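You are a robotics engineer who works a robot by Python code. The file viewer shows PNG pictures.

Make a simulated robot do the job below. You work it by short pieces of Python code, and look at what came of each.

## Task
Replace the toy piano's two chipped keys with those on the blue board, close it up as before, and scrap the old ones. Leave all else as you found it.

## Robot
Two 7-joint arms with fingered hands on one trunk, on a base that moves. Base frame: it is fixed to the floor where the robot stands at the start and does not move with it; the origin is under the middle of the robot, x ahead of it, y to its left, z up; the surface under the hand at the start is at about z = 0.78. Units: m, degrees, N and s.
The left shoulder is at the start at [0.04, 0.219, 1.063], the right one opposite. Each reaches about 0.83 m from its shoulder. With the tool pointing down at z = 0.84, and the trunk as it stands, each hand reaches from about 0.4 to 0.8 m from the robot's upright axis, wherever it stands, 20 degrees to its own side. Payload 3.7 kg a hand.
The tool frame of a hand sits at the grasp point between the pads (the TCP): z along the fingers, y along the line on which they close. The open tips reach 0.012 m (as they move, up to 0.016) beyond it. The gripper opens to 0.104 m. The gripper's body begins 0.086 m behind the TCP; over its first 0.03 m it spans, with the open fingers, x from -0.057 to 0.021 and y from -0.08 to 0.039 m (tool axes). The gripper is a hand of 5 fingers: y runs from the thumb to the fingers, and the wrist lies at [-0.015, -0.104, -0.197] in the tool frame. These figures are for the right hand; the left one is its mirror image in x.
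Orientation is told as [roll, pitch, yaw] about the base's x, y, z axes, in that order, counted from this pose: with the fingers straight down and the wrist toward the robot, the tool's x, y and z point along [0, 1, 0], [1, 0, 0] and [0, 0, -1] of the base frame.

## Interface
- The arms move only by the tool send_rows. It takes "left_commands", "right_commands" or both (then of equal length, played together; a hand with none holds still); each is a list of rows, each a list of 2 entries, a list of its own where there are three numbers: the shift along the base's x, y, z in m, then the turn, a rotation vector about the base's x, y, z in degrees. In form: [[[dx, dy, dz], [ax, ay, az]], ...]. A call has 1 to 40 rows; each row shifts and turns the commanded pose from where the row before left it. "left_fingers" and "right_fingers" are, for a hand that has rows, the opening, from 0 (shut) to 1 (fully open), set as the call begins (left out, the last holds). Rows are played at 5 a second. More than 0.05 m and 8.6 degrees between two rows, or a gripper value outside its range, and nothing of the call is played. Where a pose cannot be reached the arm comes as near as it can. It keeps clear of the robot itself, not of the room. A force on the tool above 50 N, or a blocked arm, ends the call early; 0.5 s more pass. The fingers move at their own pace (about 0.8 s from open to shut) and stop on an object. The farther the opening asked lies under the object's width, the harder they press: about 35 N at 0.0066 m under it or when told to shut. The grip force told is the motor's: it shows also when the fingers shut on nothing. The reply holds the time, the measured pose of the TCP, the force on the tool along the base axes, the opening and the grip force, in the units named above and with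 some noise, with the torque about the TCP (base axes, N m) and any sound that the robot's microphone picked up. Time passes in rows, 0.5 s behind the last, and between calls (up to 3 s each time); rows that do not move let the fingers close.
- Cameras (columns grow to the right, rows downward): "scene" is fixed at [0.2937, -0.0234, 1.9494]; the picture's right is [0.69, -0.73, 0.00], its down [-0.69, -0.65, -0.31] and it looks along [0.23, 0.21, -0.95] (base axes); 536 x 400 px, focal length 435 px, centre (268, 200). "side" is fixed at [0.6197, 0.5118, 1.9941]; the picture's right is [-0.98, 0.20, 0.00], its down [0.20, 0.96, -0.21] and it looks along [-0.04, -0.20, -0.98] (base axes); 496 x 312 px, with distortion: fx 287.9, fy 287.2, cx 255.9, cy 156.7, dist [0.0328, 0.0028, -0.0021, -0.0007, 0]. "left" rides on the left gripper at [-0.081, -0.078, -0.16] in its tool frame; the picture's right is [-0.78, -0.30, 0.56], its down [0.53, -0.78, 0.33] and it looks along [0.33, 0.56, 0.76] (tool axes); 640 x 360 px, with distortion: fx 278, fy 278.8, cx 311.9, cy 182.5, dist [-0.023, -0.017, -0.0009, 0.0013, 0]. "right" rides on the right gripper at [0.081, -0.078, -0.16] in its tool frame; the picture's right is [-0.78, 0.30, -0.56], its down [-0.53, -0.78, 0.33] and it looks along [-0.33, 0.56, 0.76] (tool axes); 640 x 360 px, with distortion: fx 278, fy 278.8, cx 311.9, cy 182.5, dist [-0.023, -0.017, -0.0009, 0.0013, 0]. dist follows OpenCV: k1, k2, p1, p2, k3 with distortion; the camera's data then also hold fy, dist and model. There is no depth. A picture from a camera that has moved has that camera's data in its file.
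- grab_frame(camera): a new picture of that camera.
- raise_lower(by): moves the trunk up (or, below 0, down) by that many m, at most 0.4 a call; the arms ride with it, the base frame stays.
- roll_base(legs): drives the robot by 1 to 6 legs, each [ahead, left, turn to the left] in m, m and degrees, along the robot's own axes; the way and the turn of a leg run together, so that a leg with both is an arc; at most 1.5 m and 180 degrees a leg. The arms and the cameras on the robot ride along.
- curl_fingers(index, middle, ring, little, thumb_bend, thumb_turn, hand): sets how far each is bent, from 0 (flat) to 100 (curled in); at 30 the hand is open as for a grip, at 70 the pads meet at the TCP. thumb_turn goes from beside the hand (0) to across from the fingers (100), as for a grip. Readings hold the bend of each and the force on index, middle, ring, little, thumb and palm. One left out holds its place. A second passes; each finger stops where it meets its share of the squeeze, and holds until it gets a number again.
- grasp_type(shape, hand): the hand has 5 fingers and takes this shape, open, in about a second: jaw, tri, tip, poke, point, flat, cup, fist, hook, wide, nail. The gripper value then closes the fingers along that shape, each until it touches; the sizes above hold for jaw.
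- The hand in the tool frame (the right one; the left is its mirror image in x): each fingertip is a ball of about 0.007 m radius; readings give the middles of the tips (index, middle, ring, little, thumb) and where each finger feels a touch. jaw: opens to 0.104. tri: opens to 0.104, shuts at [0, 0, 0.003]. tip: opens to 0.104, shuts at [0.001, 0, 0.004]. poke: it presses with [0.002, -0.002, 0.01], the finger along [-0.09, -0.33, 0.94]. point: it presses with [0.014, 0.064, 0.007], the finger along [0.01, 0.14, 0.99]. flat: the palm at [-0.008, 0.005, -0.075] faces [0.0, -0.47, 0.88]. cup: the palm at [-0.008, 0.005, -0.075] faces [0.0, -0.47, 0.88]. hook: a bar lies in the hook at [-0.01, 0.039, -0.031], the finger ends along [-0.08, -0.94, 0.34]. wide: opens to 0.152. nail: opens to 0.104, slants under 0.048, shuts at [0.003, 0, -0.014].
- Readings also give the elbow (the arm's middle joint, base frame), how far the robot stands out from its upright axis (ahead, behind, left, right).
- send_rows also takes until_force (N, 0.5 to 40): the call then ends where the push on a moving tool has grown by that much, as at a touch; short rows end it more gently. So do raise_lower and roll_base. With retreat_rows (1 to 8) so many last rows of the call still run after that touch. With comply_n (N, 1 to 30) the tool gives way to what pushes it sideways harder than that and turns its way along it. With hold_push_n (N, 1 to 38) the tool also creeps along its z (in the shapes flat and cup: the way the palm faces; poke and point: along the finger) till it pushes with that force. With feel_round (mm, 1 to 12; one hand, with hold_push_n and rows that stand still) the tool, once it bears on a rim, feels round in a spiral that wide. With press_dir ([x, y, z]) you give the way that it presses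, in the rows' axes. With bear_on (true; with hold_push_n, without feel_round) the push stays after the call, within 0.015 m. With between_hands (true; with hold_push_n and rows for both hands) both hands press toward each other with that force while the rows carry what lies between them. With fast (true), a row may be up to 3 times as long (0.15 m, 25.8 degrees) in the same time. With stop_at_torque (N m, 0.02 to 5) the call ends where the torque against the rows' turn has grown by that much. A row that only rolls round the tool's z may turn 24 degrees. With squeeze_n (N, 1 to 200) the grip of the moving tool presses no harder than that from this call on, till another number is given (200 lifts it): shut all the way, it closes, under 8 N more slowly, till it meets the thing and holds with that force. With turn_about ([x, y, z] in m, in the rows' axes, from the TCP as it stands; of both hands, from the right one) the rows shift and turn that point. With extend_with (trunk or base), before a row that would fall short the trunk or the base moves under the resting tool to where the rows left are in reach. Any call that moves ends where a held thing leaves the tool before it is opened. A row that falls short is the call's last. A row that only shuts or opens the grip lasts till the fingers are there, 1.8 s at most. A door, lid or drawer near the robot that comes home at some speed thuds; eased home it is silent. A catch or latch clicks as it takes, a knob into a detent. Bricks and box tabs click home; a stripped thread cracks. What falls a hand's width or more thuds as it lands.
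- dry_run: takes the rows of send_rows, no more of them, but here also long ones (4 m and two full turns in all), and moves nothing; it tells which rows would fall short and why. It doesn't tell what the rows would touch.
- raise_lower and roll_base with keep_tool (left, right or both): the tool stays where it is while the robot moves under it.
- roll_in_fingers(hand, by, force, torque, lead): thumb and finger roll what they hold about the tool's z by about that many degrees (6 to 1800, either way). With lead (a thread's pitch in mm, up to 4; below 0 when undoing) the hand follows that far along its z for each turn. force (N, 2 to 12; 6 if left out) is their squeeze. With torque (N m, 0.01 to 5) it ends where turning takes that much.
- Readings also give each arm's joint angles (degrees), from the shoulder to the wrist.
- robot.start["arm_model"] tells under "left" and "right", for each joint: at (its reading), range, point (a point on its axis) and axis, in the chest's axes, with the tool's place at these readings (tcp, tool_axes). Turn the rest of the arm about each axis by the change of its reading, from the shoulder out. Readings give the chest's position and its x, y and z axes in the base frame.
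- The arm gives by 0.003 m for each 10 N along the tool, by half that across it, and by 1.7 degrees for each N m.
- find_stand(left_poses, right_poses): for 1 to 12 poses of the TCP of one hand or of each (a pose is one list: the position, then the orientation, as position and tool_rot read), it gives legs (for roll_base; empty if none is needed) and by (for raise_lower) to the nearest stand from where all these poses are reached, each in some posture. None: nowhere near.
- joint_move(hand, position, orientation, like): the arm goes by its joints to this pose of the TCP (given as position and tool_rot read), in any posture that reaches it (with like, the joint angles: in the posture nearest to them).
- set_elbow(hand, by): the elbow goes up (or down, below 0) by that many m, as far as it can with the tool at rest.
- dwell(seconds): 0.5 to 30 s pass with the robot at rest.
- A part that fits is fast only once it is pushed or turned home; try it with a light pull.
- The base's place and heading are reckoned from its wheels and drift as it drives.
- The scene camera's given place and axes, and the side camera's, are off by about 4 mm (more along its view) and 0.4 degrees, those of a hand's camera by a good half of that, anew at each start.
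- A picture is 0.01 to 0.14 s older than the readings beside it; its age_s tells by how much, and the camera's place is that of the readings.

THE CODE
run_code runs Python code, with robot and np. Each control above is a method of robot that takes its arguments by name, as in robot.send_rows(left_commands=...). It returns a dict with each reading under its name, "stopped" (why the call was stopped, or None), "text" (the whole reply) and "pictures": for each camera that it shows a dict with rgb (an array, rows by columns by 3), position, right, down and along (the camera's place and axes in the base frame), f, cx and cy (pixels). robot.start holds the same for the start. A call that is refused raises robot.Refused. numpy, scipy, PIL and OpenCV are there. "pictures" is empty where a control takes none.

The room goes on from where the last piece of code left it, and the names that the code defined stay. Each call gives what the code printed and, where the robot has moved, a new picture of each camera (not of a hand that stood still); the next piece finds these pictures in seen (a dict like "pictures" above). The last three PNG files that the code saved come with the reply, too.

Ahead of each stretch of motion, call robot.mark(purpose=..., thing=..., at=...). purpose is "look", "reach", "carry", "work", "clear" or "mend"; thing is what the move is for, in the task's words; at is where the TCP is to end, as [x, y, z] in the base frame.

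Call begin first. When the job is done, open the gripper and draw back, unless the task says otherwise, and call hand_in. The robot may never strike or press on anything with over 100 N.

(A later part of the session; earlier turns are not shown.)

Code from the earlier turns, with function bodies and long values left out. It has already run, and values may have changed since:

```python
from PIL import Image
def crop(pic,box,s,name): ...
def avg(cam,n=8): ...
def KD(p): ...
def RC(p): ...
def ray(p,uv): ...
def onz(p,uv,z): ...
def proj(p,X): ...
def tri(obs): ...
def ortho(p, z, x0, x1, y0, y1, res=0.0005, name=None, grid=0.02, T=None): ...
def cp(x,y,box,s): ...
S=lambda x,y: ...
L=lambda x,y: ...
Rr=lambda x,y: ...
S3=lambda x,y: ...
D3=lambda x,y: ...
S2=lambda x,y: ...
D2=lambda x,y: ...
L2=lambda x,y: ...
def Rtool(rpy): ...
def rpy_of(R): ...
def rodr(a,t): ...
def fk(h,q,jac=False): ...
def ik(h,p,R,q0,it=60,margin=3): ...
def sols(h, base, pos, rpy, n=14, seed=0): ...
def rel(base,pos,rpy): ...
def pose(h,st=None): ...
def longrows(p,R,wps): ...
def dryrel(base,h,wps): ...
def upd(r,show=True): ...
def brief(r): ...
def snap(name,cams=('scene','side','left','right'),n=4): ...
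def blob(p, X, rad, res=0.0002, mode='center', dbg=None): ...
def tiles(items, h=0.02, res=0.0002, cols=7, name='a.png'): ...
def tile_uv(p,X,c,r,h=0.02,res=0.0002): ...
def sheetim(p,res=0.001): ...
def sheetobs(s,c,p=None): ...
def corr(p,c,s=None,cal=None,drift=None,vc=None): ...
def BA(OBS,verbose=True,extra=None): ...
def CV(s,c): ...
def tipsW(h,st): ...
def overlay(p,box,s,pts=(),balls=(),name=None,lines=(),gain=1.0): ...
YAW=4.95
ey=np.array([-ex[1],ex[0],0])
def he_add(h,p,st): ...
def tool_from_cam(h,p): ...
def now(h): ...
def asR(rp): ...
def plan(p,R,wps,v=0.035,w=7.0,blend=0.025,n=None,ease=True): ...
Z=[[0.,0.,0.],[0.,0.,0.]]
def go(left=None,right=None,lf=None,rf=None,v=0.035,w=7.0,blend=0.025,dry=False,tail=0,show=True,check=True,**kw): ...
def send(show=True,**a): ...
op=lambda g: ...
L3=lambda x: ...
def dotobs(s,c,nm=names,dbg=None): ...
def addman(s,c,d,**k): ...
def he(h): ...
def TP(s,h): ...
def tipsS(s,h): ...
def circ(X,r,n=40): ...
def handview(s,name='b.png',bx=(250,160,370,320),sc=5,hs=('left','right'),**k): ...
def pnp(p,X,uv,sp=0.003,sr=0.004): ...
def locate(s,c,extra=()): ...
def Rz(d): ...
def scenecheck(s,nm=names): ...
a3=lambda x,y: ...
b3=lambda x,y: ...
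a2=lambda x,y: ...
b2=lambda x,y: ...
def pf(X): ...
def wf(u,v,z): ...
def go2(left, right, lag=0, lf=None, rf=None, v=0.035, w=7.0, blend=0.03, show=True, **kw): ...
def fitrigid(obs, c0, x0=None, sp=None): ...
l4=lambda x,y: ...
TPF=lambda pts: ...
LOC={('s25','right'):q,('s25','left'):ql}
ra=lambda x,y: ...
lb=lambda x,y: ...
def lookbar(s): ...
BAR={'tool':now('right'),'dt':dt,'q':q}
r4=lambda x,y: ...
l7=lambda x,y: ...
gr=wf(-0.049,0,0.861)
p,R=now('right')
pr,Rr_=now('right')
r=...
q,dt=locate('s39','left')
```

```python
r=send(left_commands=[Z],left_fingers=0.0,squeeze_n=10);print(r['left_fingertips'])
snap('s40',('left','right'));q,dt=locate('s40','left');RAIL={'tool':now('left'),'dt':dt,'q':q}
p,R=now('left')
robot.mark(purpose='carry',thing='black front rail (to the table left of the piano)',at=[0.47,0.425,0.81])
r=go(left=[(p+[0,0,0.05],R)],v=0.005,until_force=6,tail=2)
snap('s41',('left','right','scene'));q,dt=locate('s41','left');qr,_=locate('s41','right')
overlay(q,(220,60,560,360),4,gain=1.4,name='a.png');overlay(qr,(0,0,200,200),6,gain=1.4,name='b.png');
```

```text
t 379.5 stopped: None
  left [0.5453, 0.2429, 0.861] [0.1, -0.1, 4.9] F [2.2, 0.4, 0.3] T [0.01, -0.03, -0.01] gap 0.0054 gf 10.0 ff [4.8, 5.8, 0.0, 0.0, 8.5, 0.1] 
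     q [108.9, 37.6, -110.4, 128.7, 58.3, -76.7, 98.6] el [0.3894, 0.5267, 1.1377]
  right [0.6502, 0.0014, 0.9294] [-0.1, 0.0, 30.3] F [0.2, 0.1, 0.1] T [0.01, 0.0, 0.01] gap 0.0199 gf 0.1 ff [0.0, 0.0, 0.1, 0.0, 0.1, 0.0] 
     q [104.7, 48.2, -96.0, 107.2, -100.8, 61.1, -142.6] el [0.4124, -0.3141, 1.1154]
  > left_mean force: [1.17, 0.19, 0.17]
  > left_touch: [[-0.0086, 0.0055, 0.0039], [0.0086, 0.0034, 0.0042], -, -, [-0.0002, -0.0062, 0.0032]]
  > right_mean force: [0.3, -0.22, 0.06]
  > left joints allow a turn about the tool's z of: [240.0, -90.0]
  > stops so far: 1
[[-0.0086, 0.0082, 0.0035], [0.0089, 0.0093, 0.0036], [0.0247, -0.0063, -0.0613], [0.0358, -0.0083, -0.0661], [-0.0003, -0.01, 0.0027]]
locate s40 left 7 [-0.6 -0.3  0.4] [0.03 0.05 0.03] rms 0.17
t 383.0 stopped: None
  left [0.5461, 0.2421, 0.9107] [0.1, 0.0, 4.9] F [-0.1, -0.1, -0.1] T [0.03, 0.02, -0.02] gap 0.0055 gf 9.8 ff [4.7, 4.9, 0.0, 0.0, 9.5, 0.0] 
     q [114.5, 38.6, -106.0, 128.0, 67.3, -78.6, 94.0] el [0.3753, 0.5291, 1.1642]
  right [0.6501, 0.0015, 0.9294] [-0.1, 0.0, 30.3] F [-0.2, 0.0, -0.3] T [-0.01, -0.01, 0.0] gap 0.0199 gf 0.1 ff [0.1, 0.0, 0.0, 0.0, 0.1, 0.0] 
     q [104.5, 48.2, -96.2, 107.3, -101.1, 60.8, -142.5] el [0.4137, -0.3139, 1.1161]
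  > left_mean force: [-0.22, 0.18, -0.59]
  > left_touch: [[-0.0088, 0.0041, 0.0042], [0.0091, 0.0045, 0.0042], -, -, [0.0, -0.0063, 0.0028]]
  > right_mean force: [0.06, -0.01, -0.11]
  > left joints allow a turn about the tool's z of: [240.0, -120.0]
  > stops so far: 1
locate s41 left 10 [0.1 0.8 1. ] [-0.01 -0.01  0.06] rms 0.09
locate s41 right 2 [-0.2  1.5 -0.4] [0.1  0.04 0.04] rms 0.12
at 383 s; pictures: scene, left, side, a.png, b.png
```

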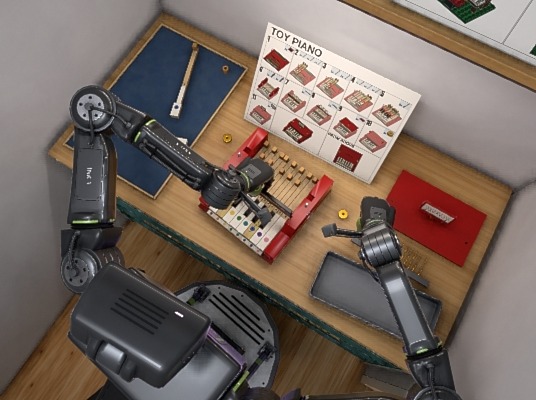

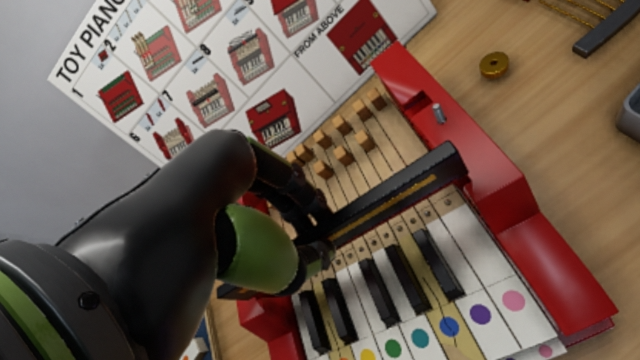

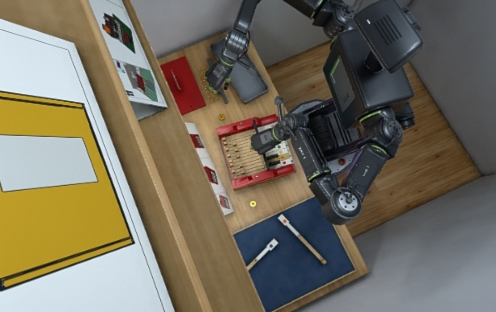

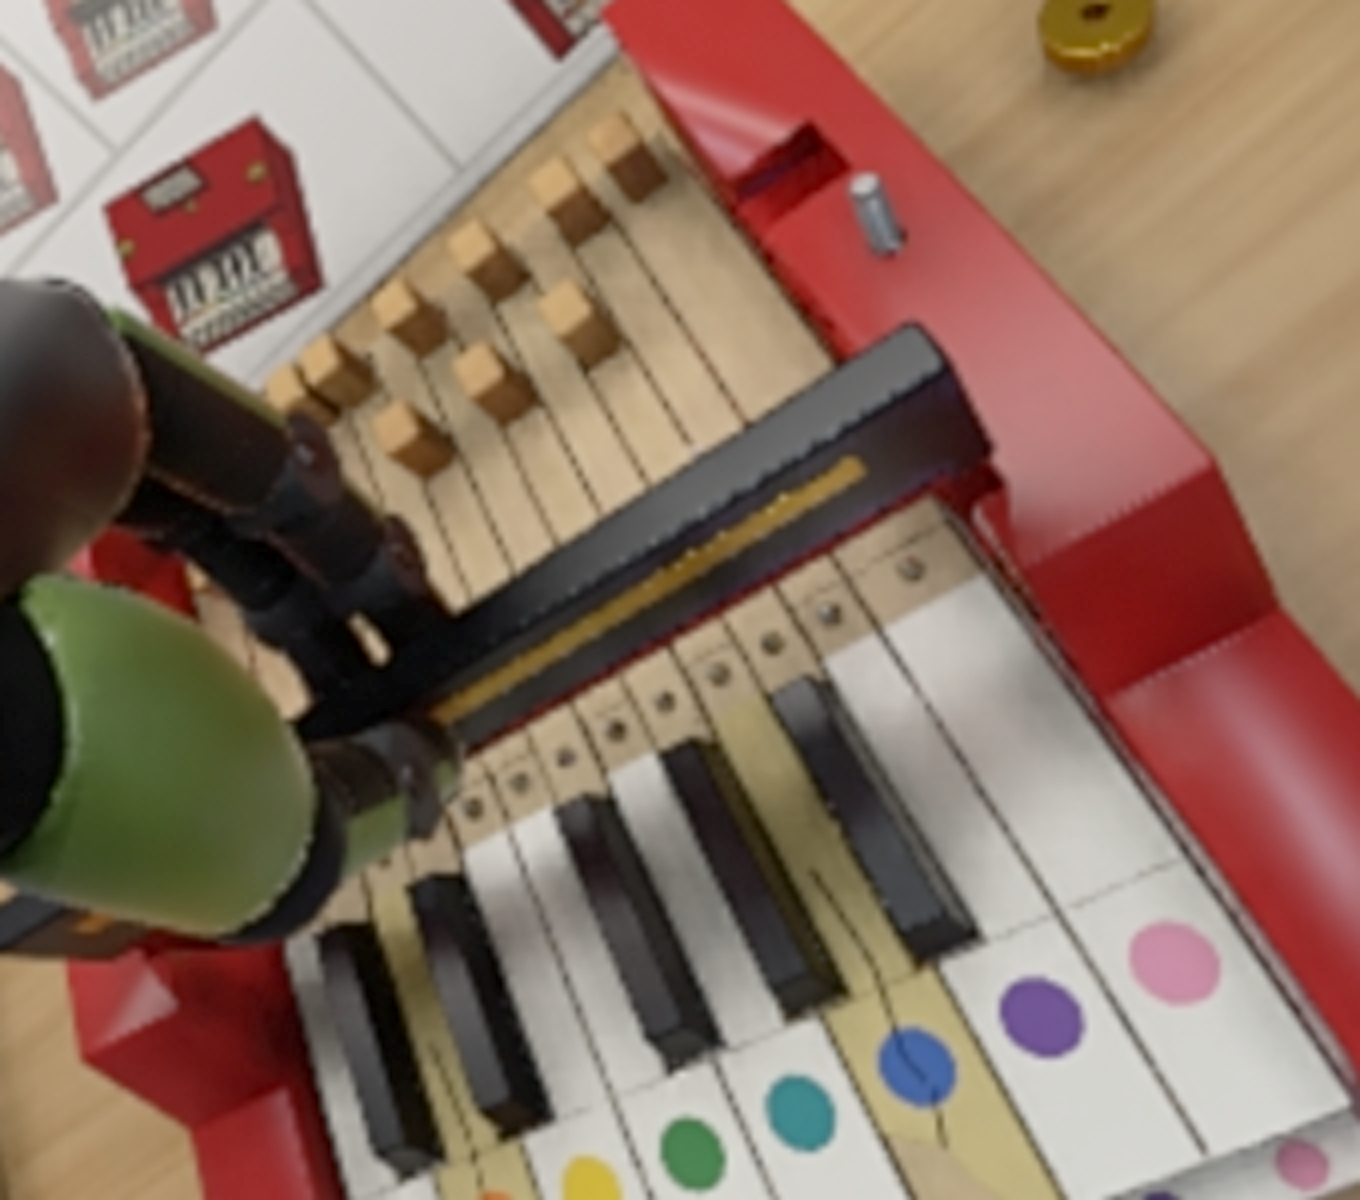

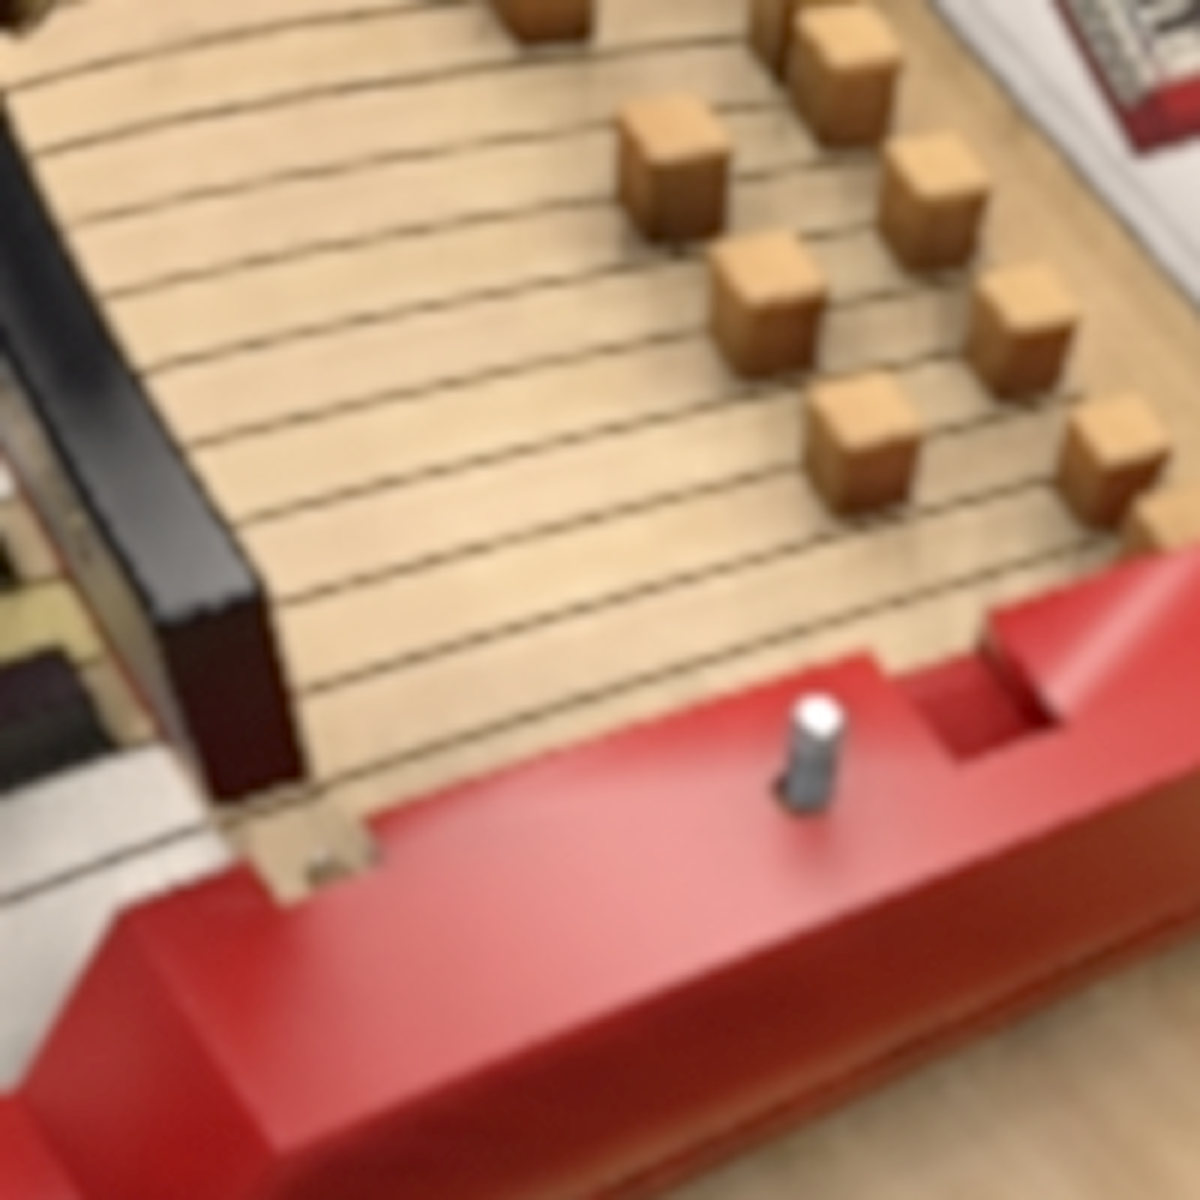

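```python
r6=lambda x,y:(qr,cp(x,y,(0,0),6));l4=lambda x,y:(q,cp(x,y,(220,60),4))
for k,o in {'topF':[r6(160,622),l4(942,362)],'topB':[r6(258,588),l4(912,320)],'botF':[r6(218,803),l4(993,452)],'studR':[r6(818,715),l4(866,183)]}.items():
    X,e=tri(o);print(k,pf(X),np.abs(e).max().round(1))
print('TCP',pf(TP('s41','left')[0]+dt))
LOC['s41','left']=q;LOC['s41','right']=qr
ims=[ortho(q,0.827,-0.17,0.1,-0.11,0.11,0.0003,None,0.02,T=TPF),ortho(q,0.845,-0.17,0.1,-0.11,0.11,0.0003,None,0.02,T=TPF)]
Image.fromarray(np.hstack(ims)).save('a.png')
p,R=now('left');RP=np.array([0.485,0.435,0.81]);Rp=Rtool([0,0,-80])
LW=[(p+[0,0,0.025],R),([0.51,0.36,0.945],[0,0,-45]),(RP+[0,0,0.11],Rp),(RP+[0,0,0.008],Rp)]
go(left=LW,dry=True,blend=0.04)
```

```text
topF [-0.0543 -0.0998  0.9196] 0.4
topB [-0.0466 -0.1     0.9203] 0.1
botF [-0.056  -0.1012  0.8885] 0.6
studR [-0.0002 -0.1126  0.8868] 0.4
TCP [-0.0489  0.0006  0.9103]
18 every row is in reach
left fingertips at the last pose, as now bent (base frame): [[0.479, 0.424, 0.816], [0.497, 0.428, 0.815], [0.51, 0.444, 0.885], [0.522, 0.446, 0.89], [0.485, 0.446, 0.817]]
at 383 s; pictures: scene, side, a.png
```

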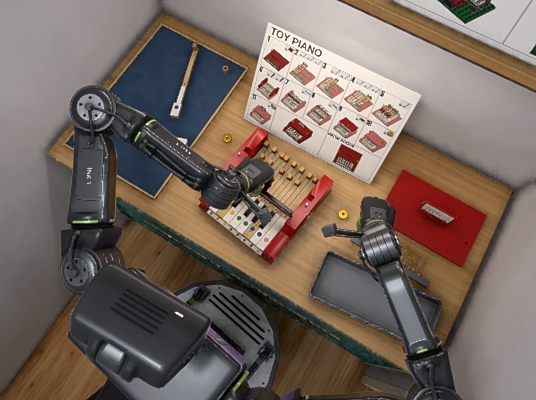

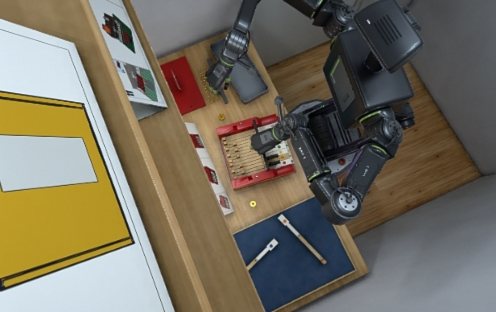

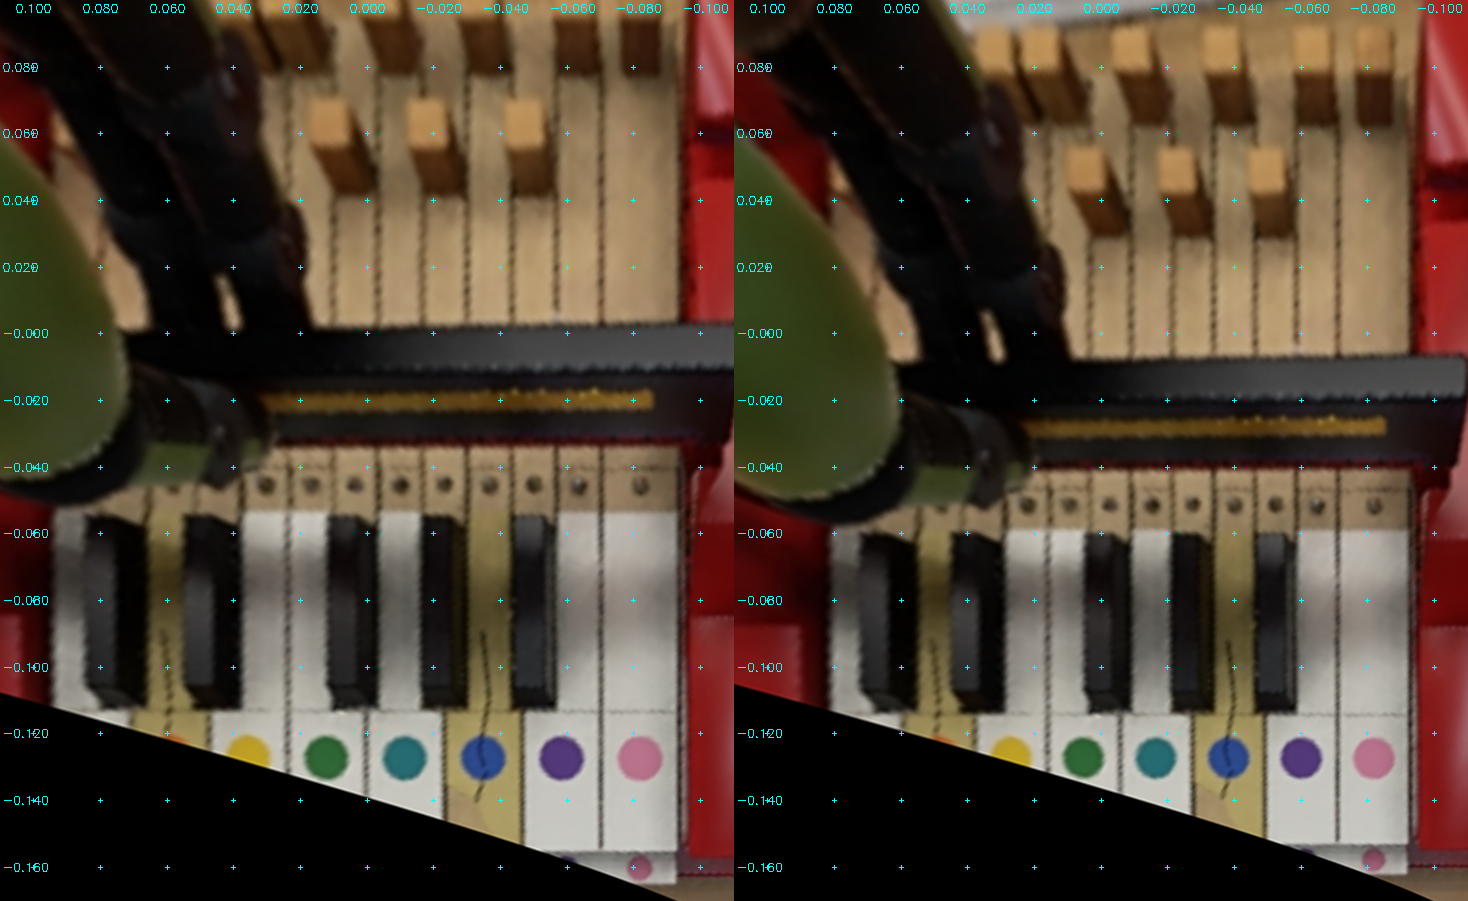

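```python
p,R=now('left');RP=np.array([0.485,0.435,0.804]);Rp=Rz(-85)@rodr(ey,np.radians(-2.5))@R
LW=[(p+[0,0,0.025],R),([0.51,0.36,0.945],[0,0,-45]),(RP+[0,0,0.11],Rp),(RP+[0,0,0.010],Rp)]
r=go(left=LW,blend=0.04,v=0.03,show=False)
snap('s42',('left',))
r=go(left=[(RP+[0,0,-0.008],Rp)],v=0.003,until_force=2.5)
r=upd(robot.dwell(seconds=0.5),False);print(r['left_mean force'],now('left')[0])
snap('s43',('left','scene'))
overlay(CV('s43','left'),(200,60,560,360),4,gain=1.4,name='a.png');
```

```text
t 389.5 stopped: stopped in row 5 (left hand): the force on the tool changed by as much as was asked; the commanded pose now lies on the row's line, as far along as the tool got
  left [0.4859, 0.4346, 0.8078] [0.2, -2.3, -80.4] F [-0.3, -0.5, 0.6] T [0.02, -0.02, 0.01] gap 0.005 gf 10.1 ff [5.3, 4.8, 0.1, 0.0, 10.2, 0.0] 
     q [95.7, 78.6, -107.6, 106.2, 125.2, -59.8, -70.7] el [0.2143, 0.6444, 1.0617]
  right [0.6502, 0.0019, 0.9294] [-0.2, 0.0, 30.3] F [-0.3, 0.7, 0.0] T [0.01, -0.03, -0.03] gap 0.0199 gf 0.2 ff [0.0, 0.1, 0.1, 0.0, 0.0, 0.0] 
     q [104.4, 48.2, -96.2, 107.1, -101.0, 60.8, -142.7] el [0.412, -0.3182, 1.1123]
  > left_touch: [[-0.0089, 0.0034, 0.0044], [0.0076, 0.0039, 0.0041], -, -, [0.0, -0.0071, 0.0031]]
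  > left joints allow a turn about the tool's z of: [140.0, -190.0]
  > stops so far: 1
  > stopped in row 5 (left hand): the force on the tool changed by as much as was asked; the commanded pose now lies on the row's line, as far along as the tool got
[-0.1, -0.23, 0.61] [0.4859 0.4333 0.8075]
at 390 s; pictures: scene, left, side, a.png
```

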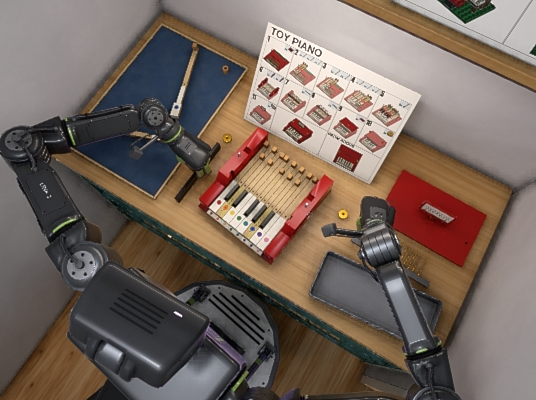

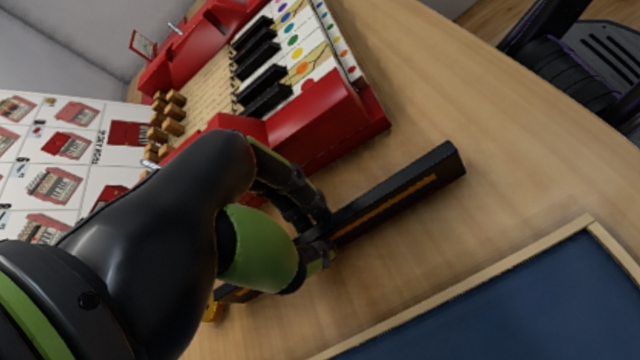

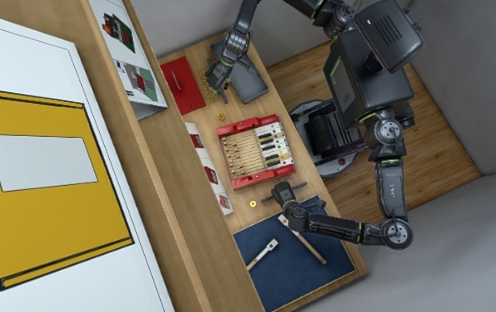

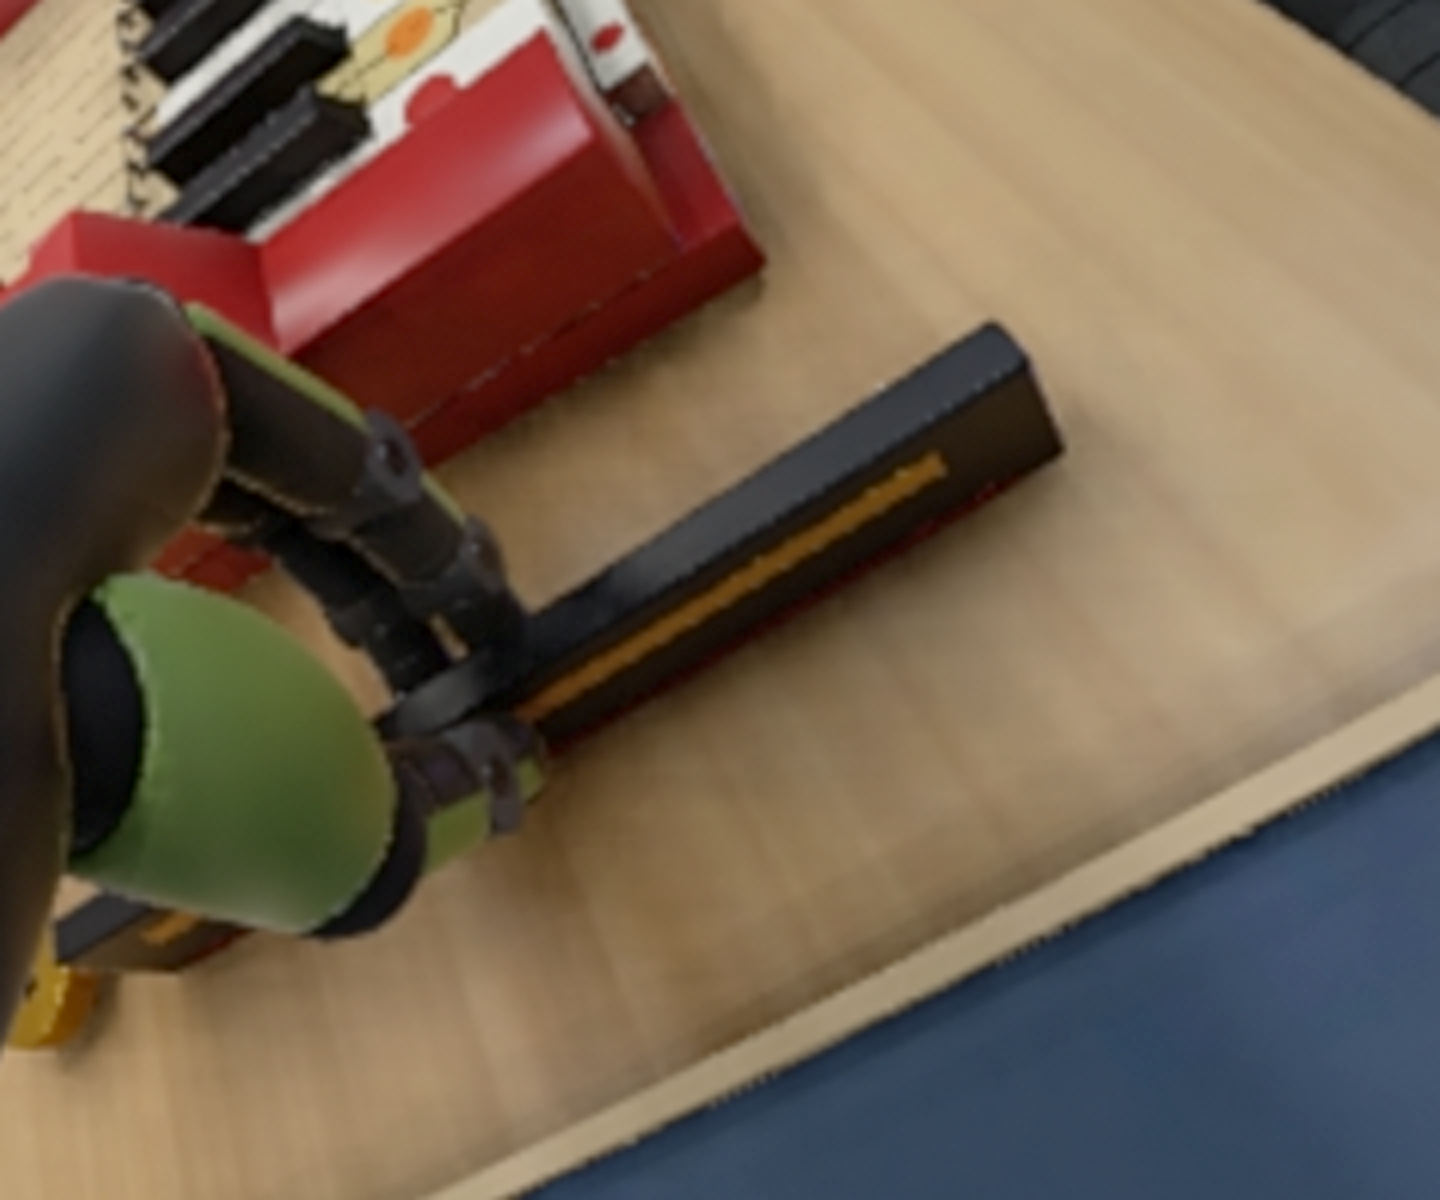

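```python
p,R=now('left')
r=go(left=[(p+[0,0,-0.0015],R)],v=0.001,tail=1,show=False);print(r['left_contact_force'])
RAIL['place']=now('left');p,R=now('left')
robot.mark(purpose='clear',thing='black front rail',at=L3(p+[0,0,0.04]))
r=send(left_commands=[Z,Z],left_fingers=op(0.02),show=False)
r=go(left=[(p+[0,0,0.04],R)],v=0.012)
snap('s44',('left','scene','side'))
overlay(CV('s44','left'),(200,60,560,360),4,gain=1.4,name='a.png');
```

```text
[0.0, -0.9, 2.9]
t 394.2 stopped: None
  left [0.4862, 0.4325, 0.8494] [-0.1, -2.6, -80.4] F [0.4, 0.2, -0.3] T [0.03, 0.01, -0.02] gap 0.0204 gf 0.1 ff [0.1, 0.0, 0.1, 0.1, 0.0, 0.1] 
     q [99.1, 79.5, -103.7, 106.9, 126.1, -65.6, -66.3] el [0.2038, 0.6457, 1.0661]
  right [0.6502, 0.0019, 0.9296] [-0.2, 0.0, 30.3] F [-0.1, -0.5, -0.4] T [0.0, 0.02, 0.0] gap 0.0199 gf 0.1 ff [0.0, 0.0, 0.0, 0.0, 0.0, 0.1] 
     q [104.5, 48.2, -96.1, 107.1, -101.0, 60.8, -142.7] el [0.412, -0.3182, 1.1123]
  > left joints allow a turn about the tool's z of: [140.0, -190.0]
  > stops so far: 1
at 394 s; pictures: scene, left, side, a.png
```

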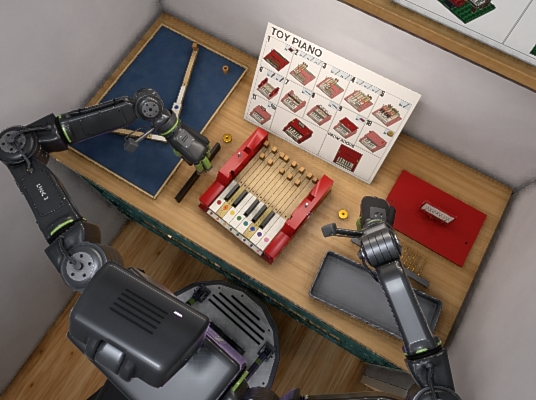

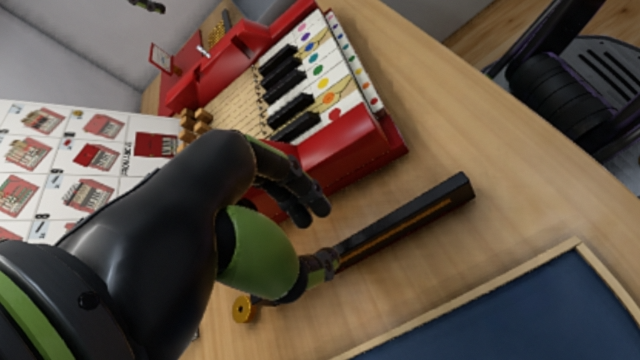

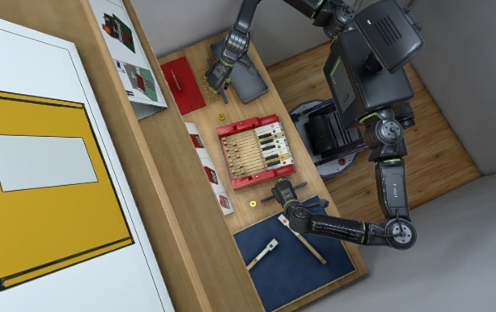

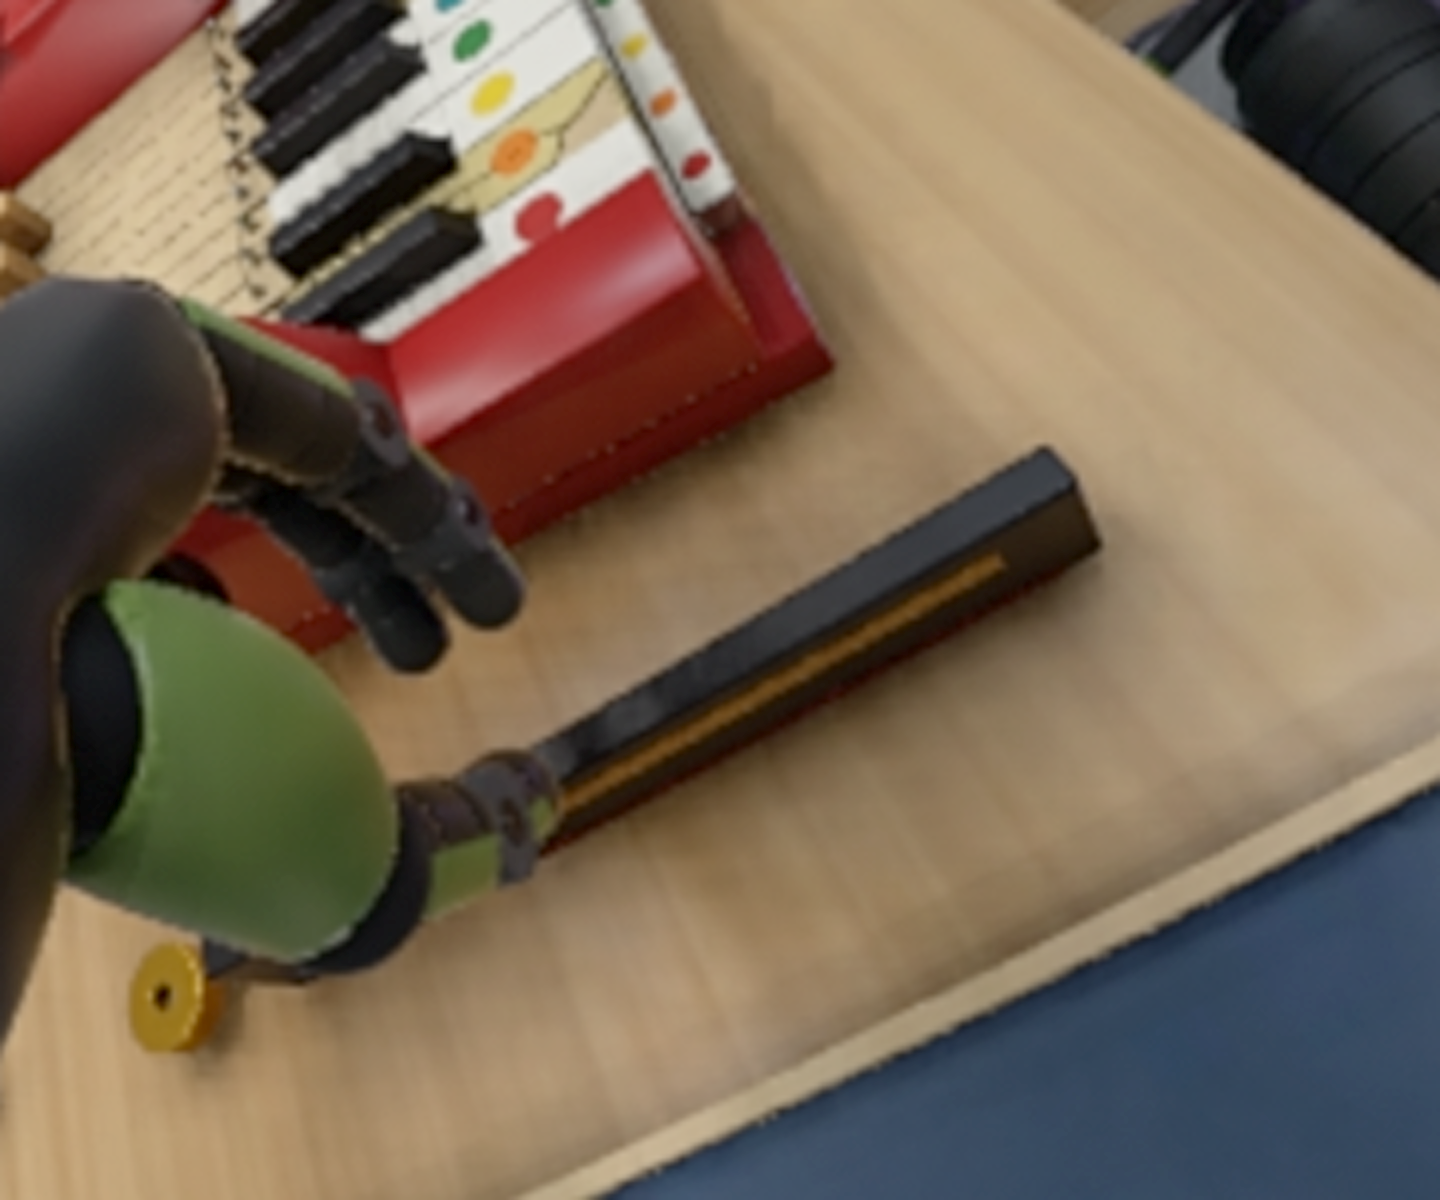

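```python
gk=wf(0.085,-0.0368,0.842)
p,R=now('left');pr,Rr_=now('right')
robot.mark(purpose='reach',thing='chipped blue-dot key',at=L3(gk))
r=go2([(p+[0,0,0.03],R),([0.54,0.47,0.96],[0,0,-35])],[(wf(0.08,-0.09,0.93),[0,0,12]),(gk+[0,0,0.032],[0,0,YAW])],blend=0.04,rf=op(0.017))
snap('s45');q,dt=locate('s45','right');ql,_=locate('s45','left')
print([pf(X+dt) for X in tipsS('s45','right')[[0,4]]])
overlay(q,(160,120,400,340),5,gain=1.4,name='a.png',pts=[wf(u,-0.0368+s*0.005,0.845) for u in(0.079,0.091) for s in(-1,1)],balls=[(X+dt,0.007) for X in tipsS('s45','right')[[0,4]]])
overlay(ql,(300,0,640,240),4,gain=1.4,name='b.png',pts=[wf(u,v+s*0.005,0.845) for u in(0.079,0.091) for s in(-1,1) for v in(-0.0368,0.0587)]);
```

```text
t 397.2 stopped: None
  left [0.542, 0.4683, 0.9594] [0.4, -0.4, -35.0] F [0.6, -0.6, -1.0] T [0.0, 0.0, -0.01] gap 0.0204 gf 0.0 ff [0.0, 0.0, 0.0, 0.0, 0.1, 0.0] 
     q [110.4, 80.3, -94.0, 109.3, 104.1, -67.1, -9.5] el [0.1959, 0.6452, 1.085]
  right [0.6832, 0.217, 0.8734] [-0.2, 0.1, 4.8] F [0.0, 0.6, 0.7] T [-0.04, 0.0, -0.02] gap 0.0145 gf 0.1 ff [0.0, 0.0, 0.1, 0.0, 0.1, 0.0] 
     q [98.9, 3.9, -100.1, 78.3, -116.0, 73.3, -100.2] el [0.4953, -0.0888, 1.1038]
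  > left joints allow a turn about the tool's z of: [160.0, -180.0]
  > right joints allow a turn about the tool's z of: [60.0, -50.0]
  > stops so far: 1
locate s45 right 3 [-0.5  0.3 -1.1] [ 0.07  0.05 -0.08] rms 0.15
locate s45 left 13 [ 0.3 -0.8 -1. ] [-0.09  0.03  0.01] rms 0.10
[array([ 0.102 , -0.0383,  0.8692]), array([ 0.0703, -0.0378,  0.8697])]
at 397 s; pictures: scene, right, left, side, a.png, b.png
```

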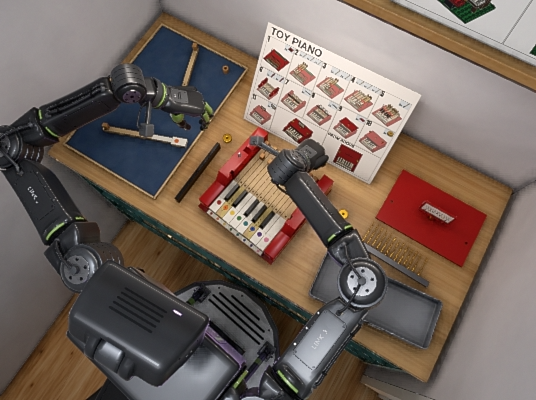

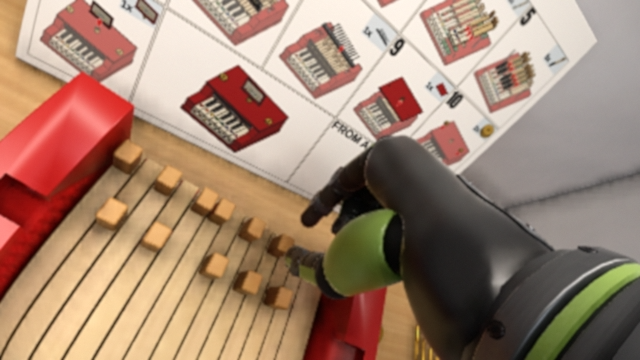

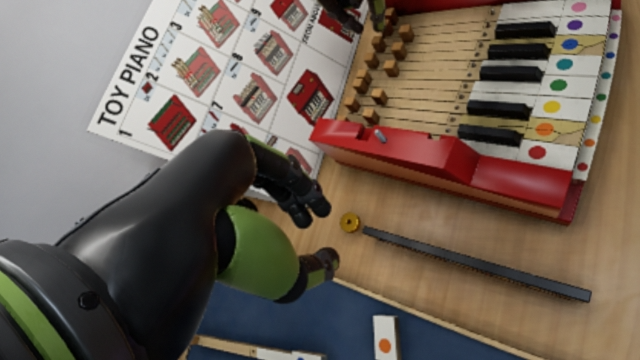

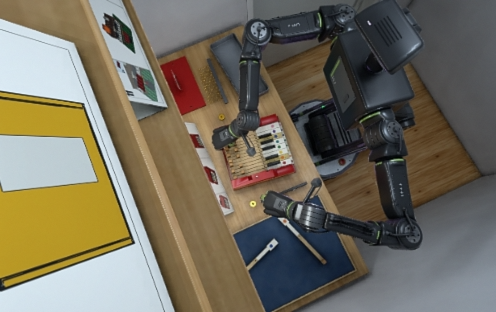

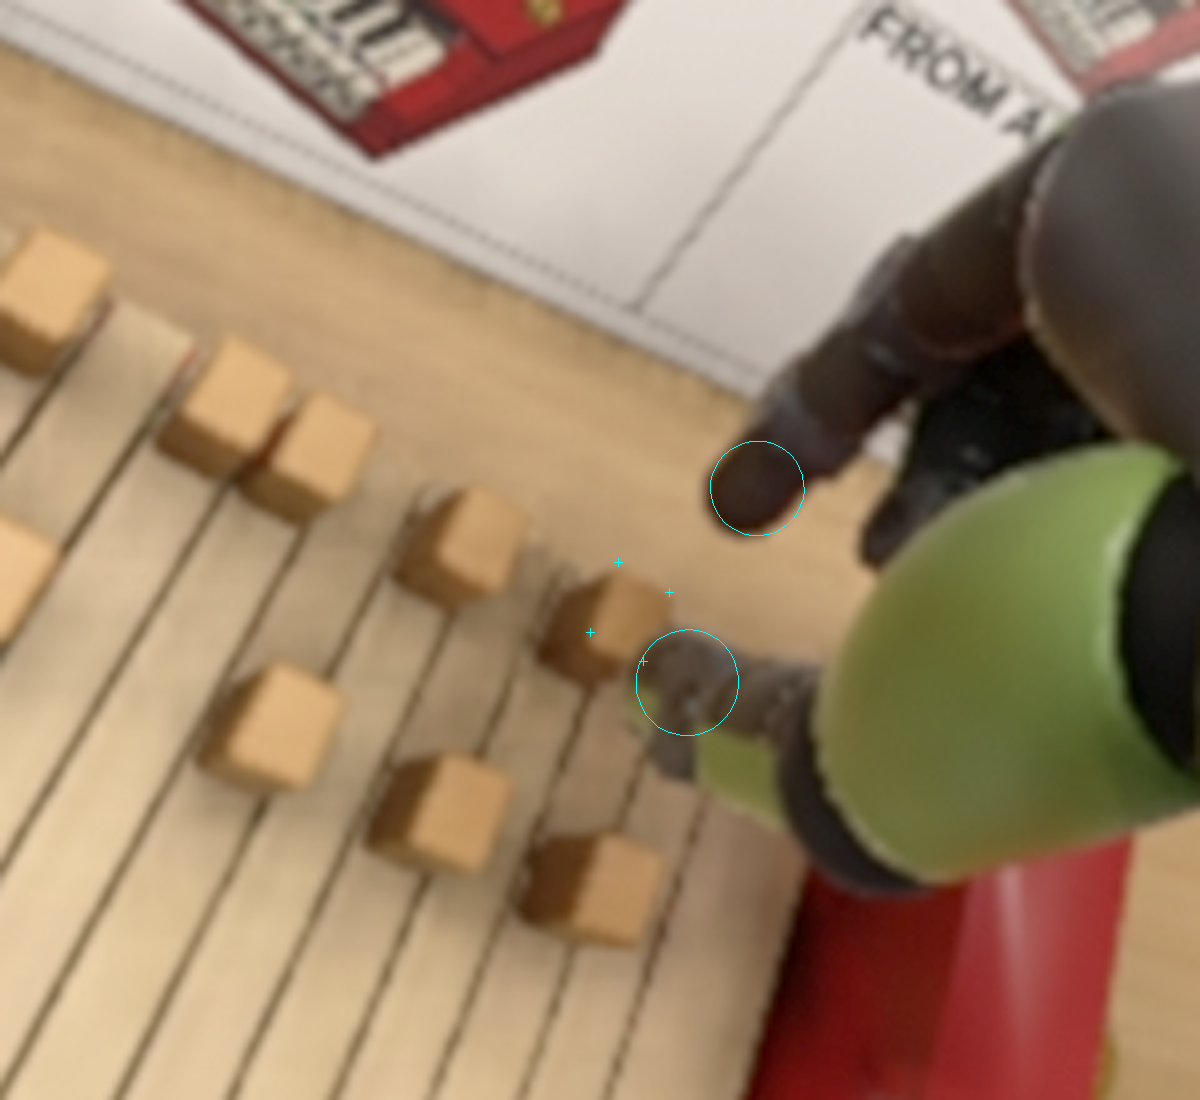

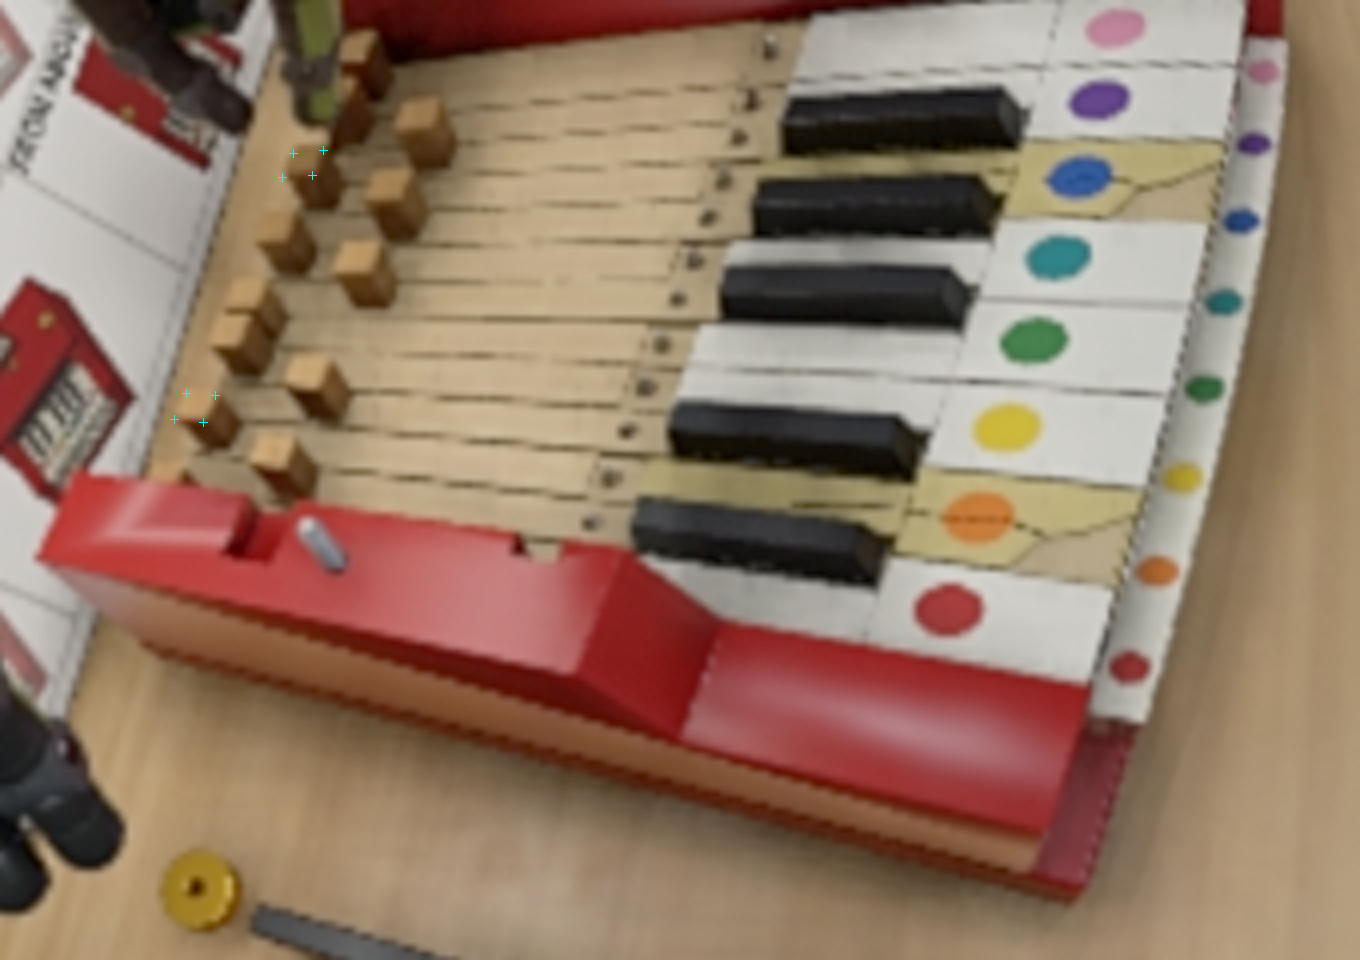

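```python
r=go(right=[(gk-dt+[-0.0005,0,0],[0,0,YAW])],v=0.006,until_force=3,show=False);print(r['stopped'],r['right_fingertips'])
snap('s46',('right',));q,dt=locate('s46','right');print([pf(X+dt) for X in tipsS('s46','right')[[0,4]]])
overlay(q,(220,160,380,320),6,gain=1.4,name='a.png',pts=[wf(u,-0.0368+s*0.005,0.845) for u in(0.079,0.091) for s in(-1,1)],balls=[(X+dt,0.007) for X in tipsS('s46','right')[[0,4]]]);
```

```text
None [[-0.0003, 0.0154, 0.0039], [-0.0089, -0.0045, -0.047], [-0.0246, -0.0063, -0.055], [-0.0362, -0.0083, -0.0624], [0.0001, -0.0163, 0.0034]]
locate s46 right 2 [0.4 0.1 1.1] [-0.02 -0.05  0.02] rms 0.02
[array([ 0.0988, -0.0363,  0.8391]), array([ 0.0671, -0.0358,  0.8397])]
at 399 s; pictures: scene, right, side, a.png
```

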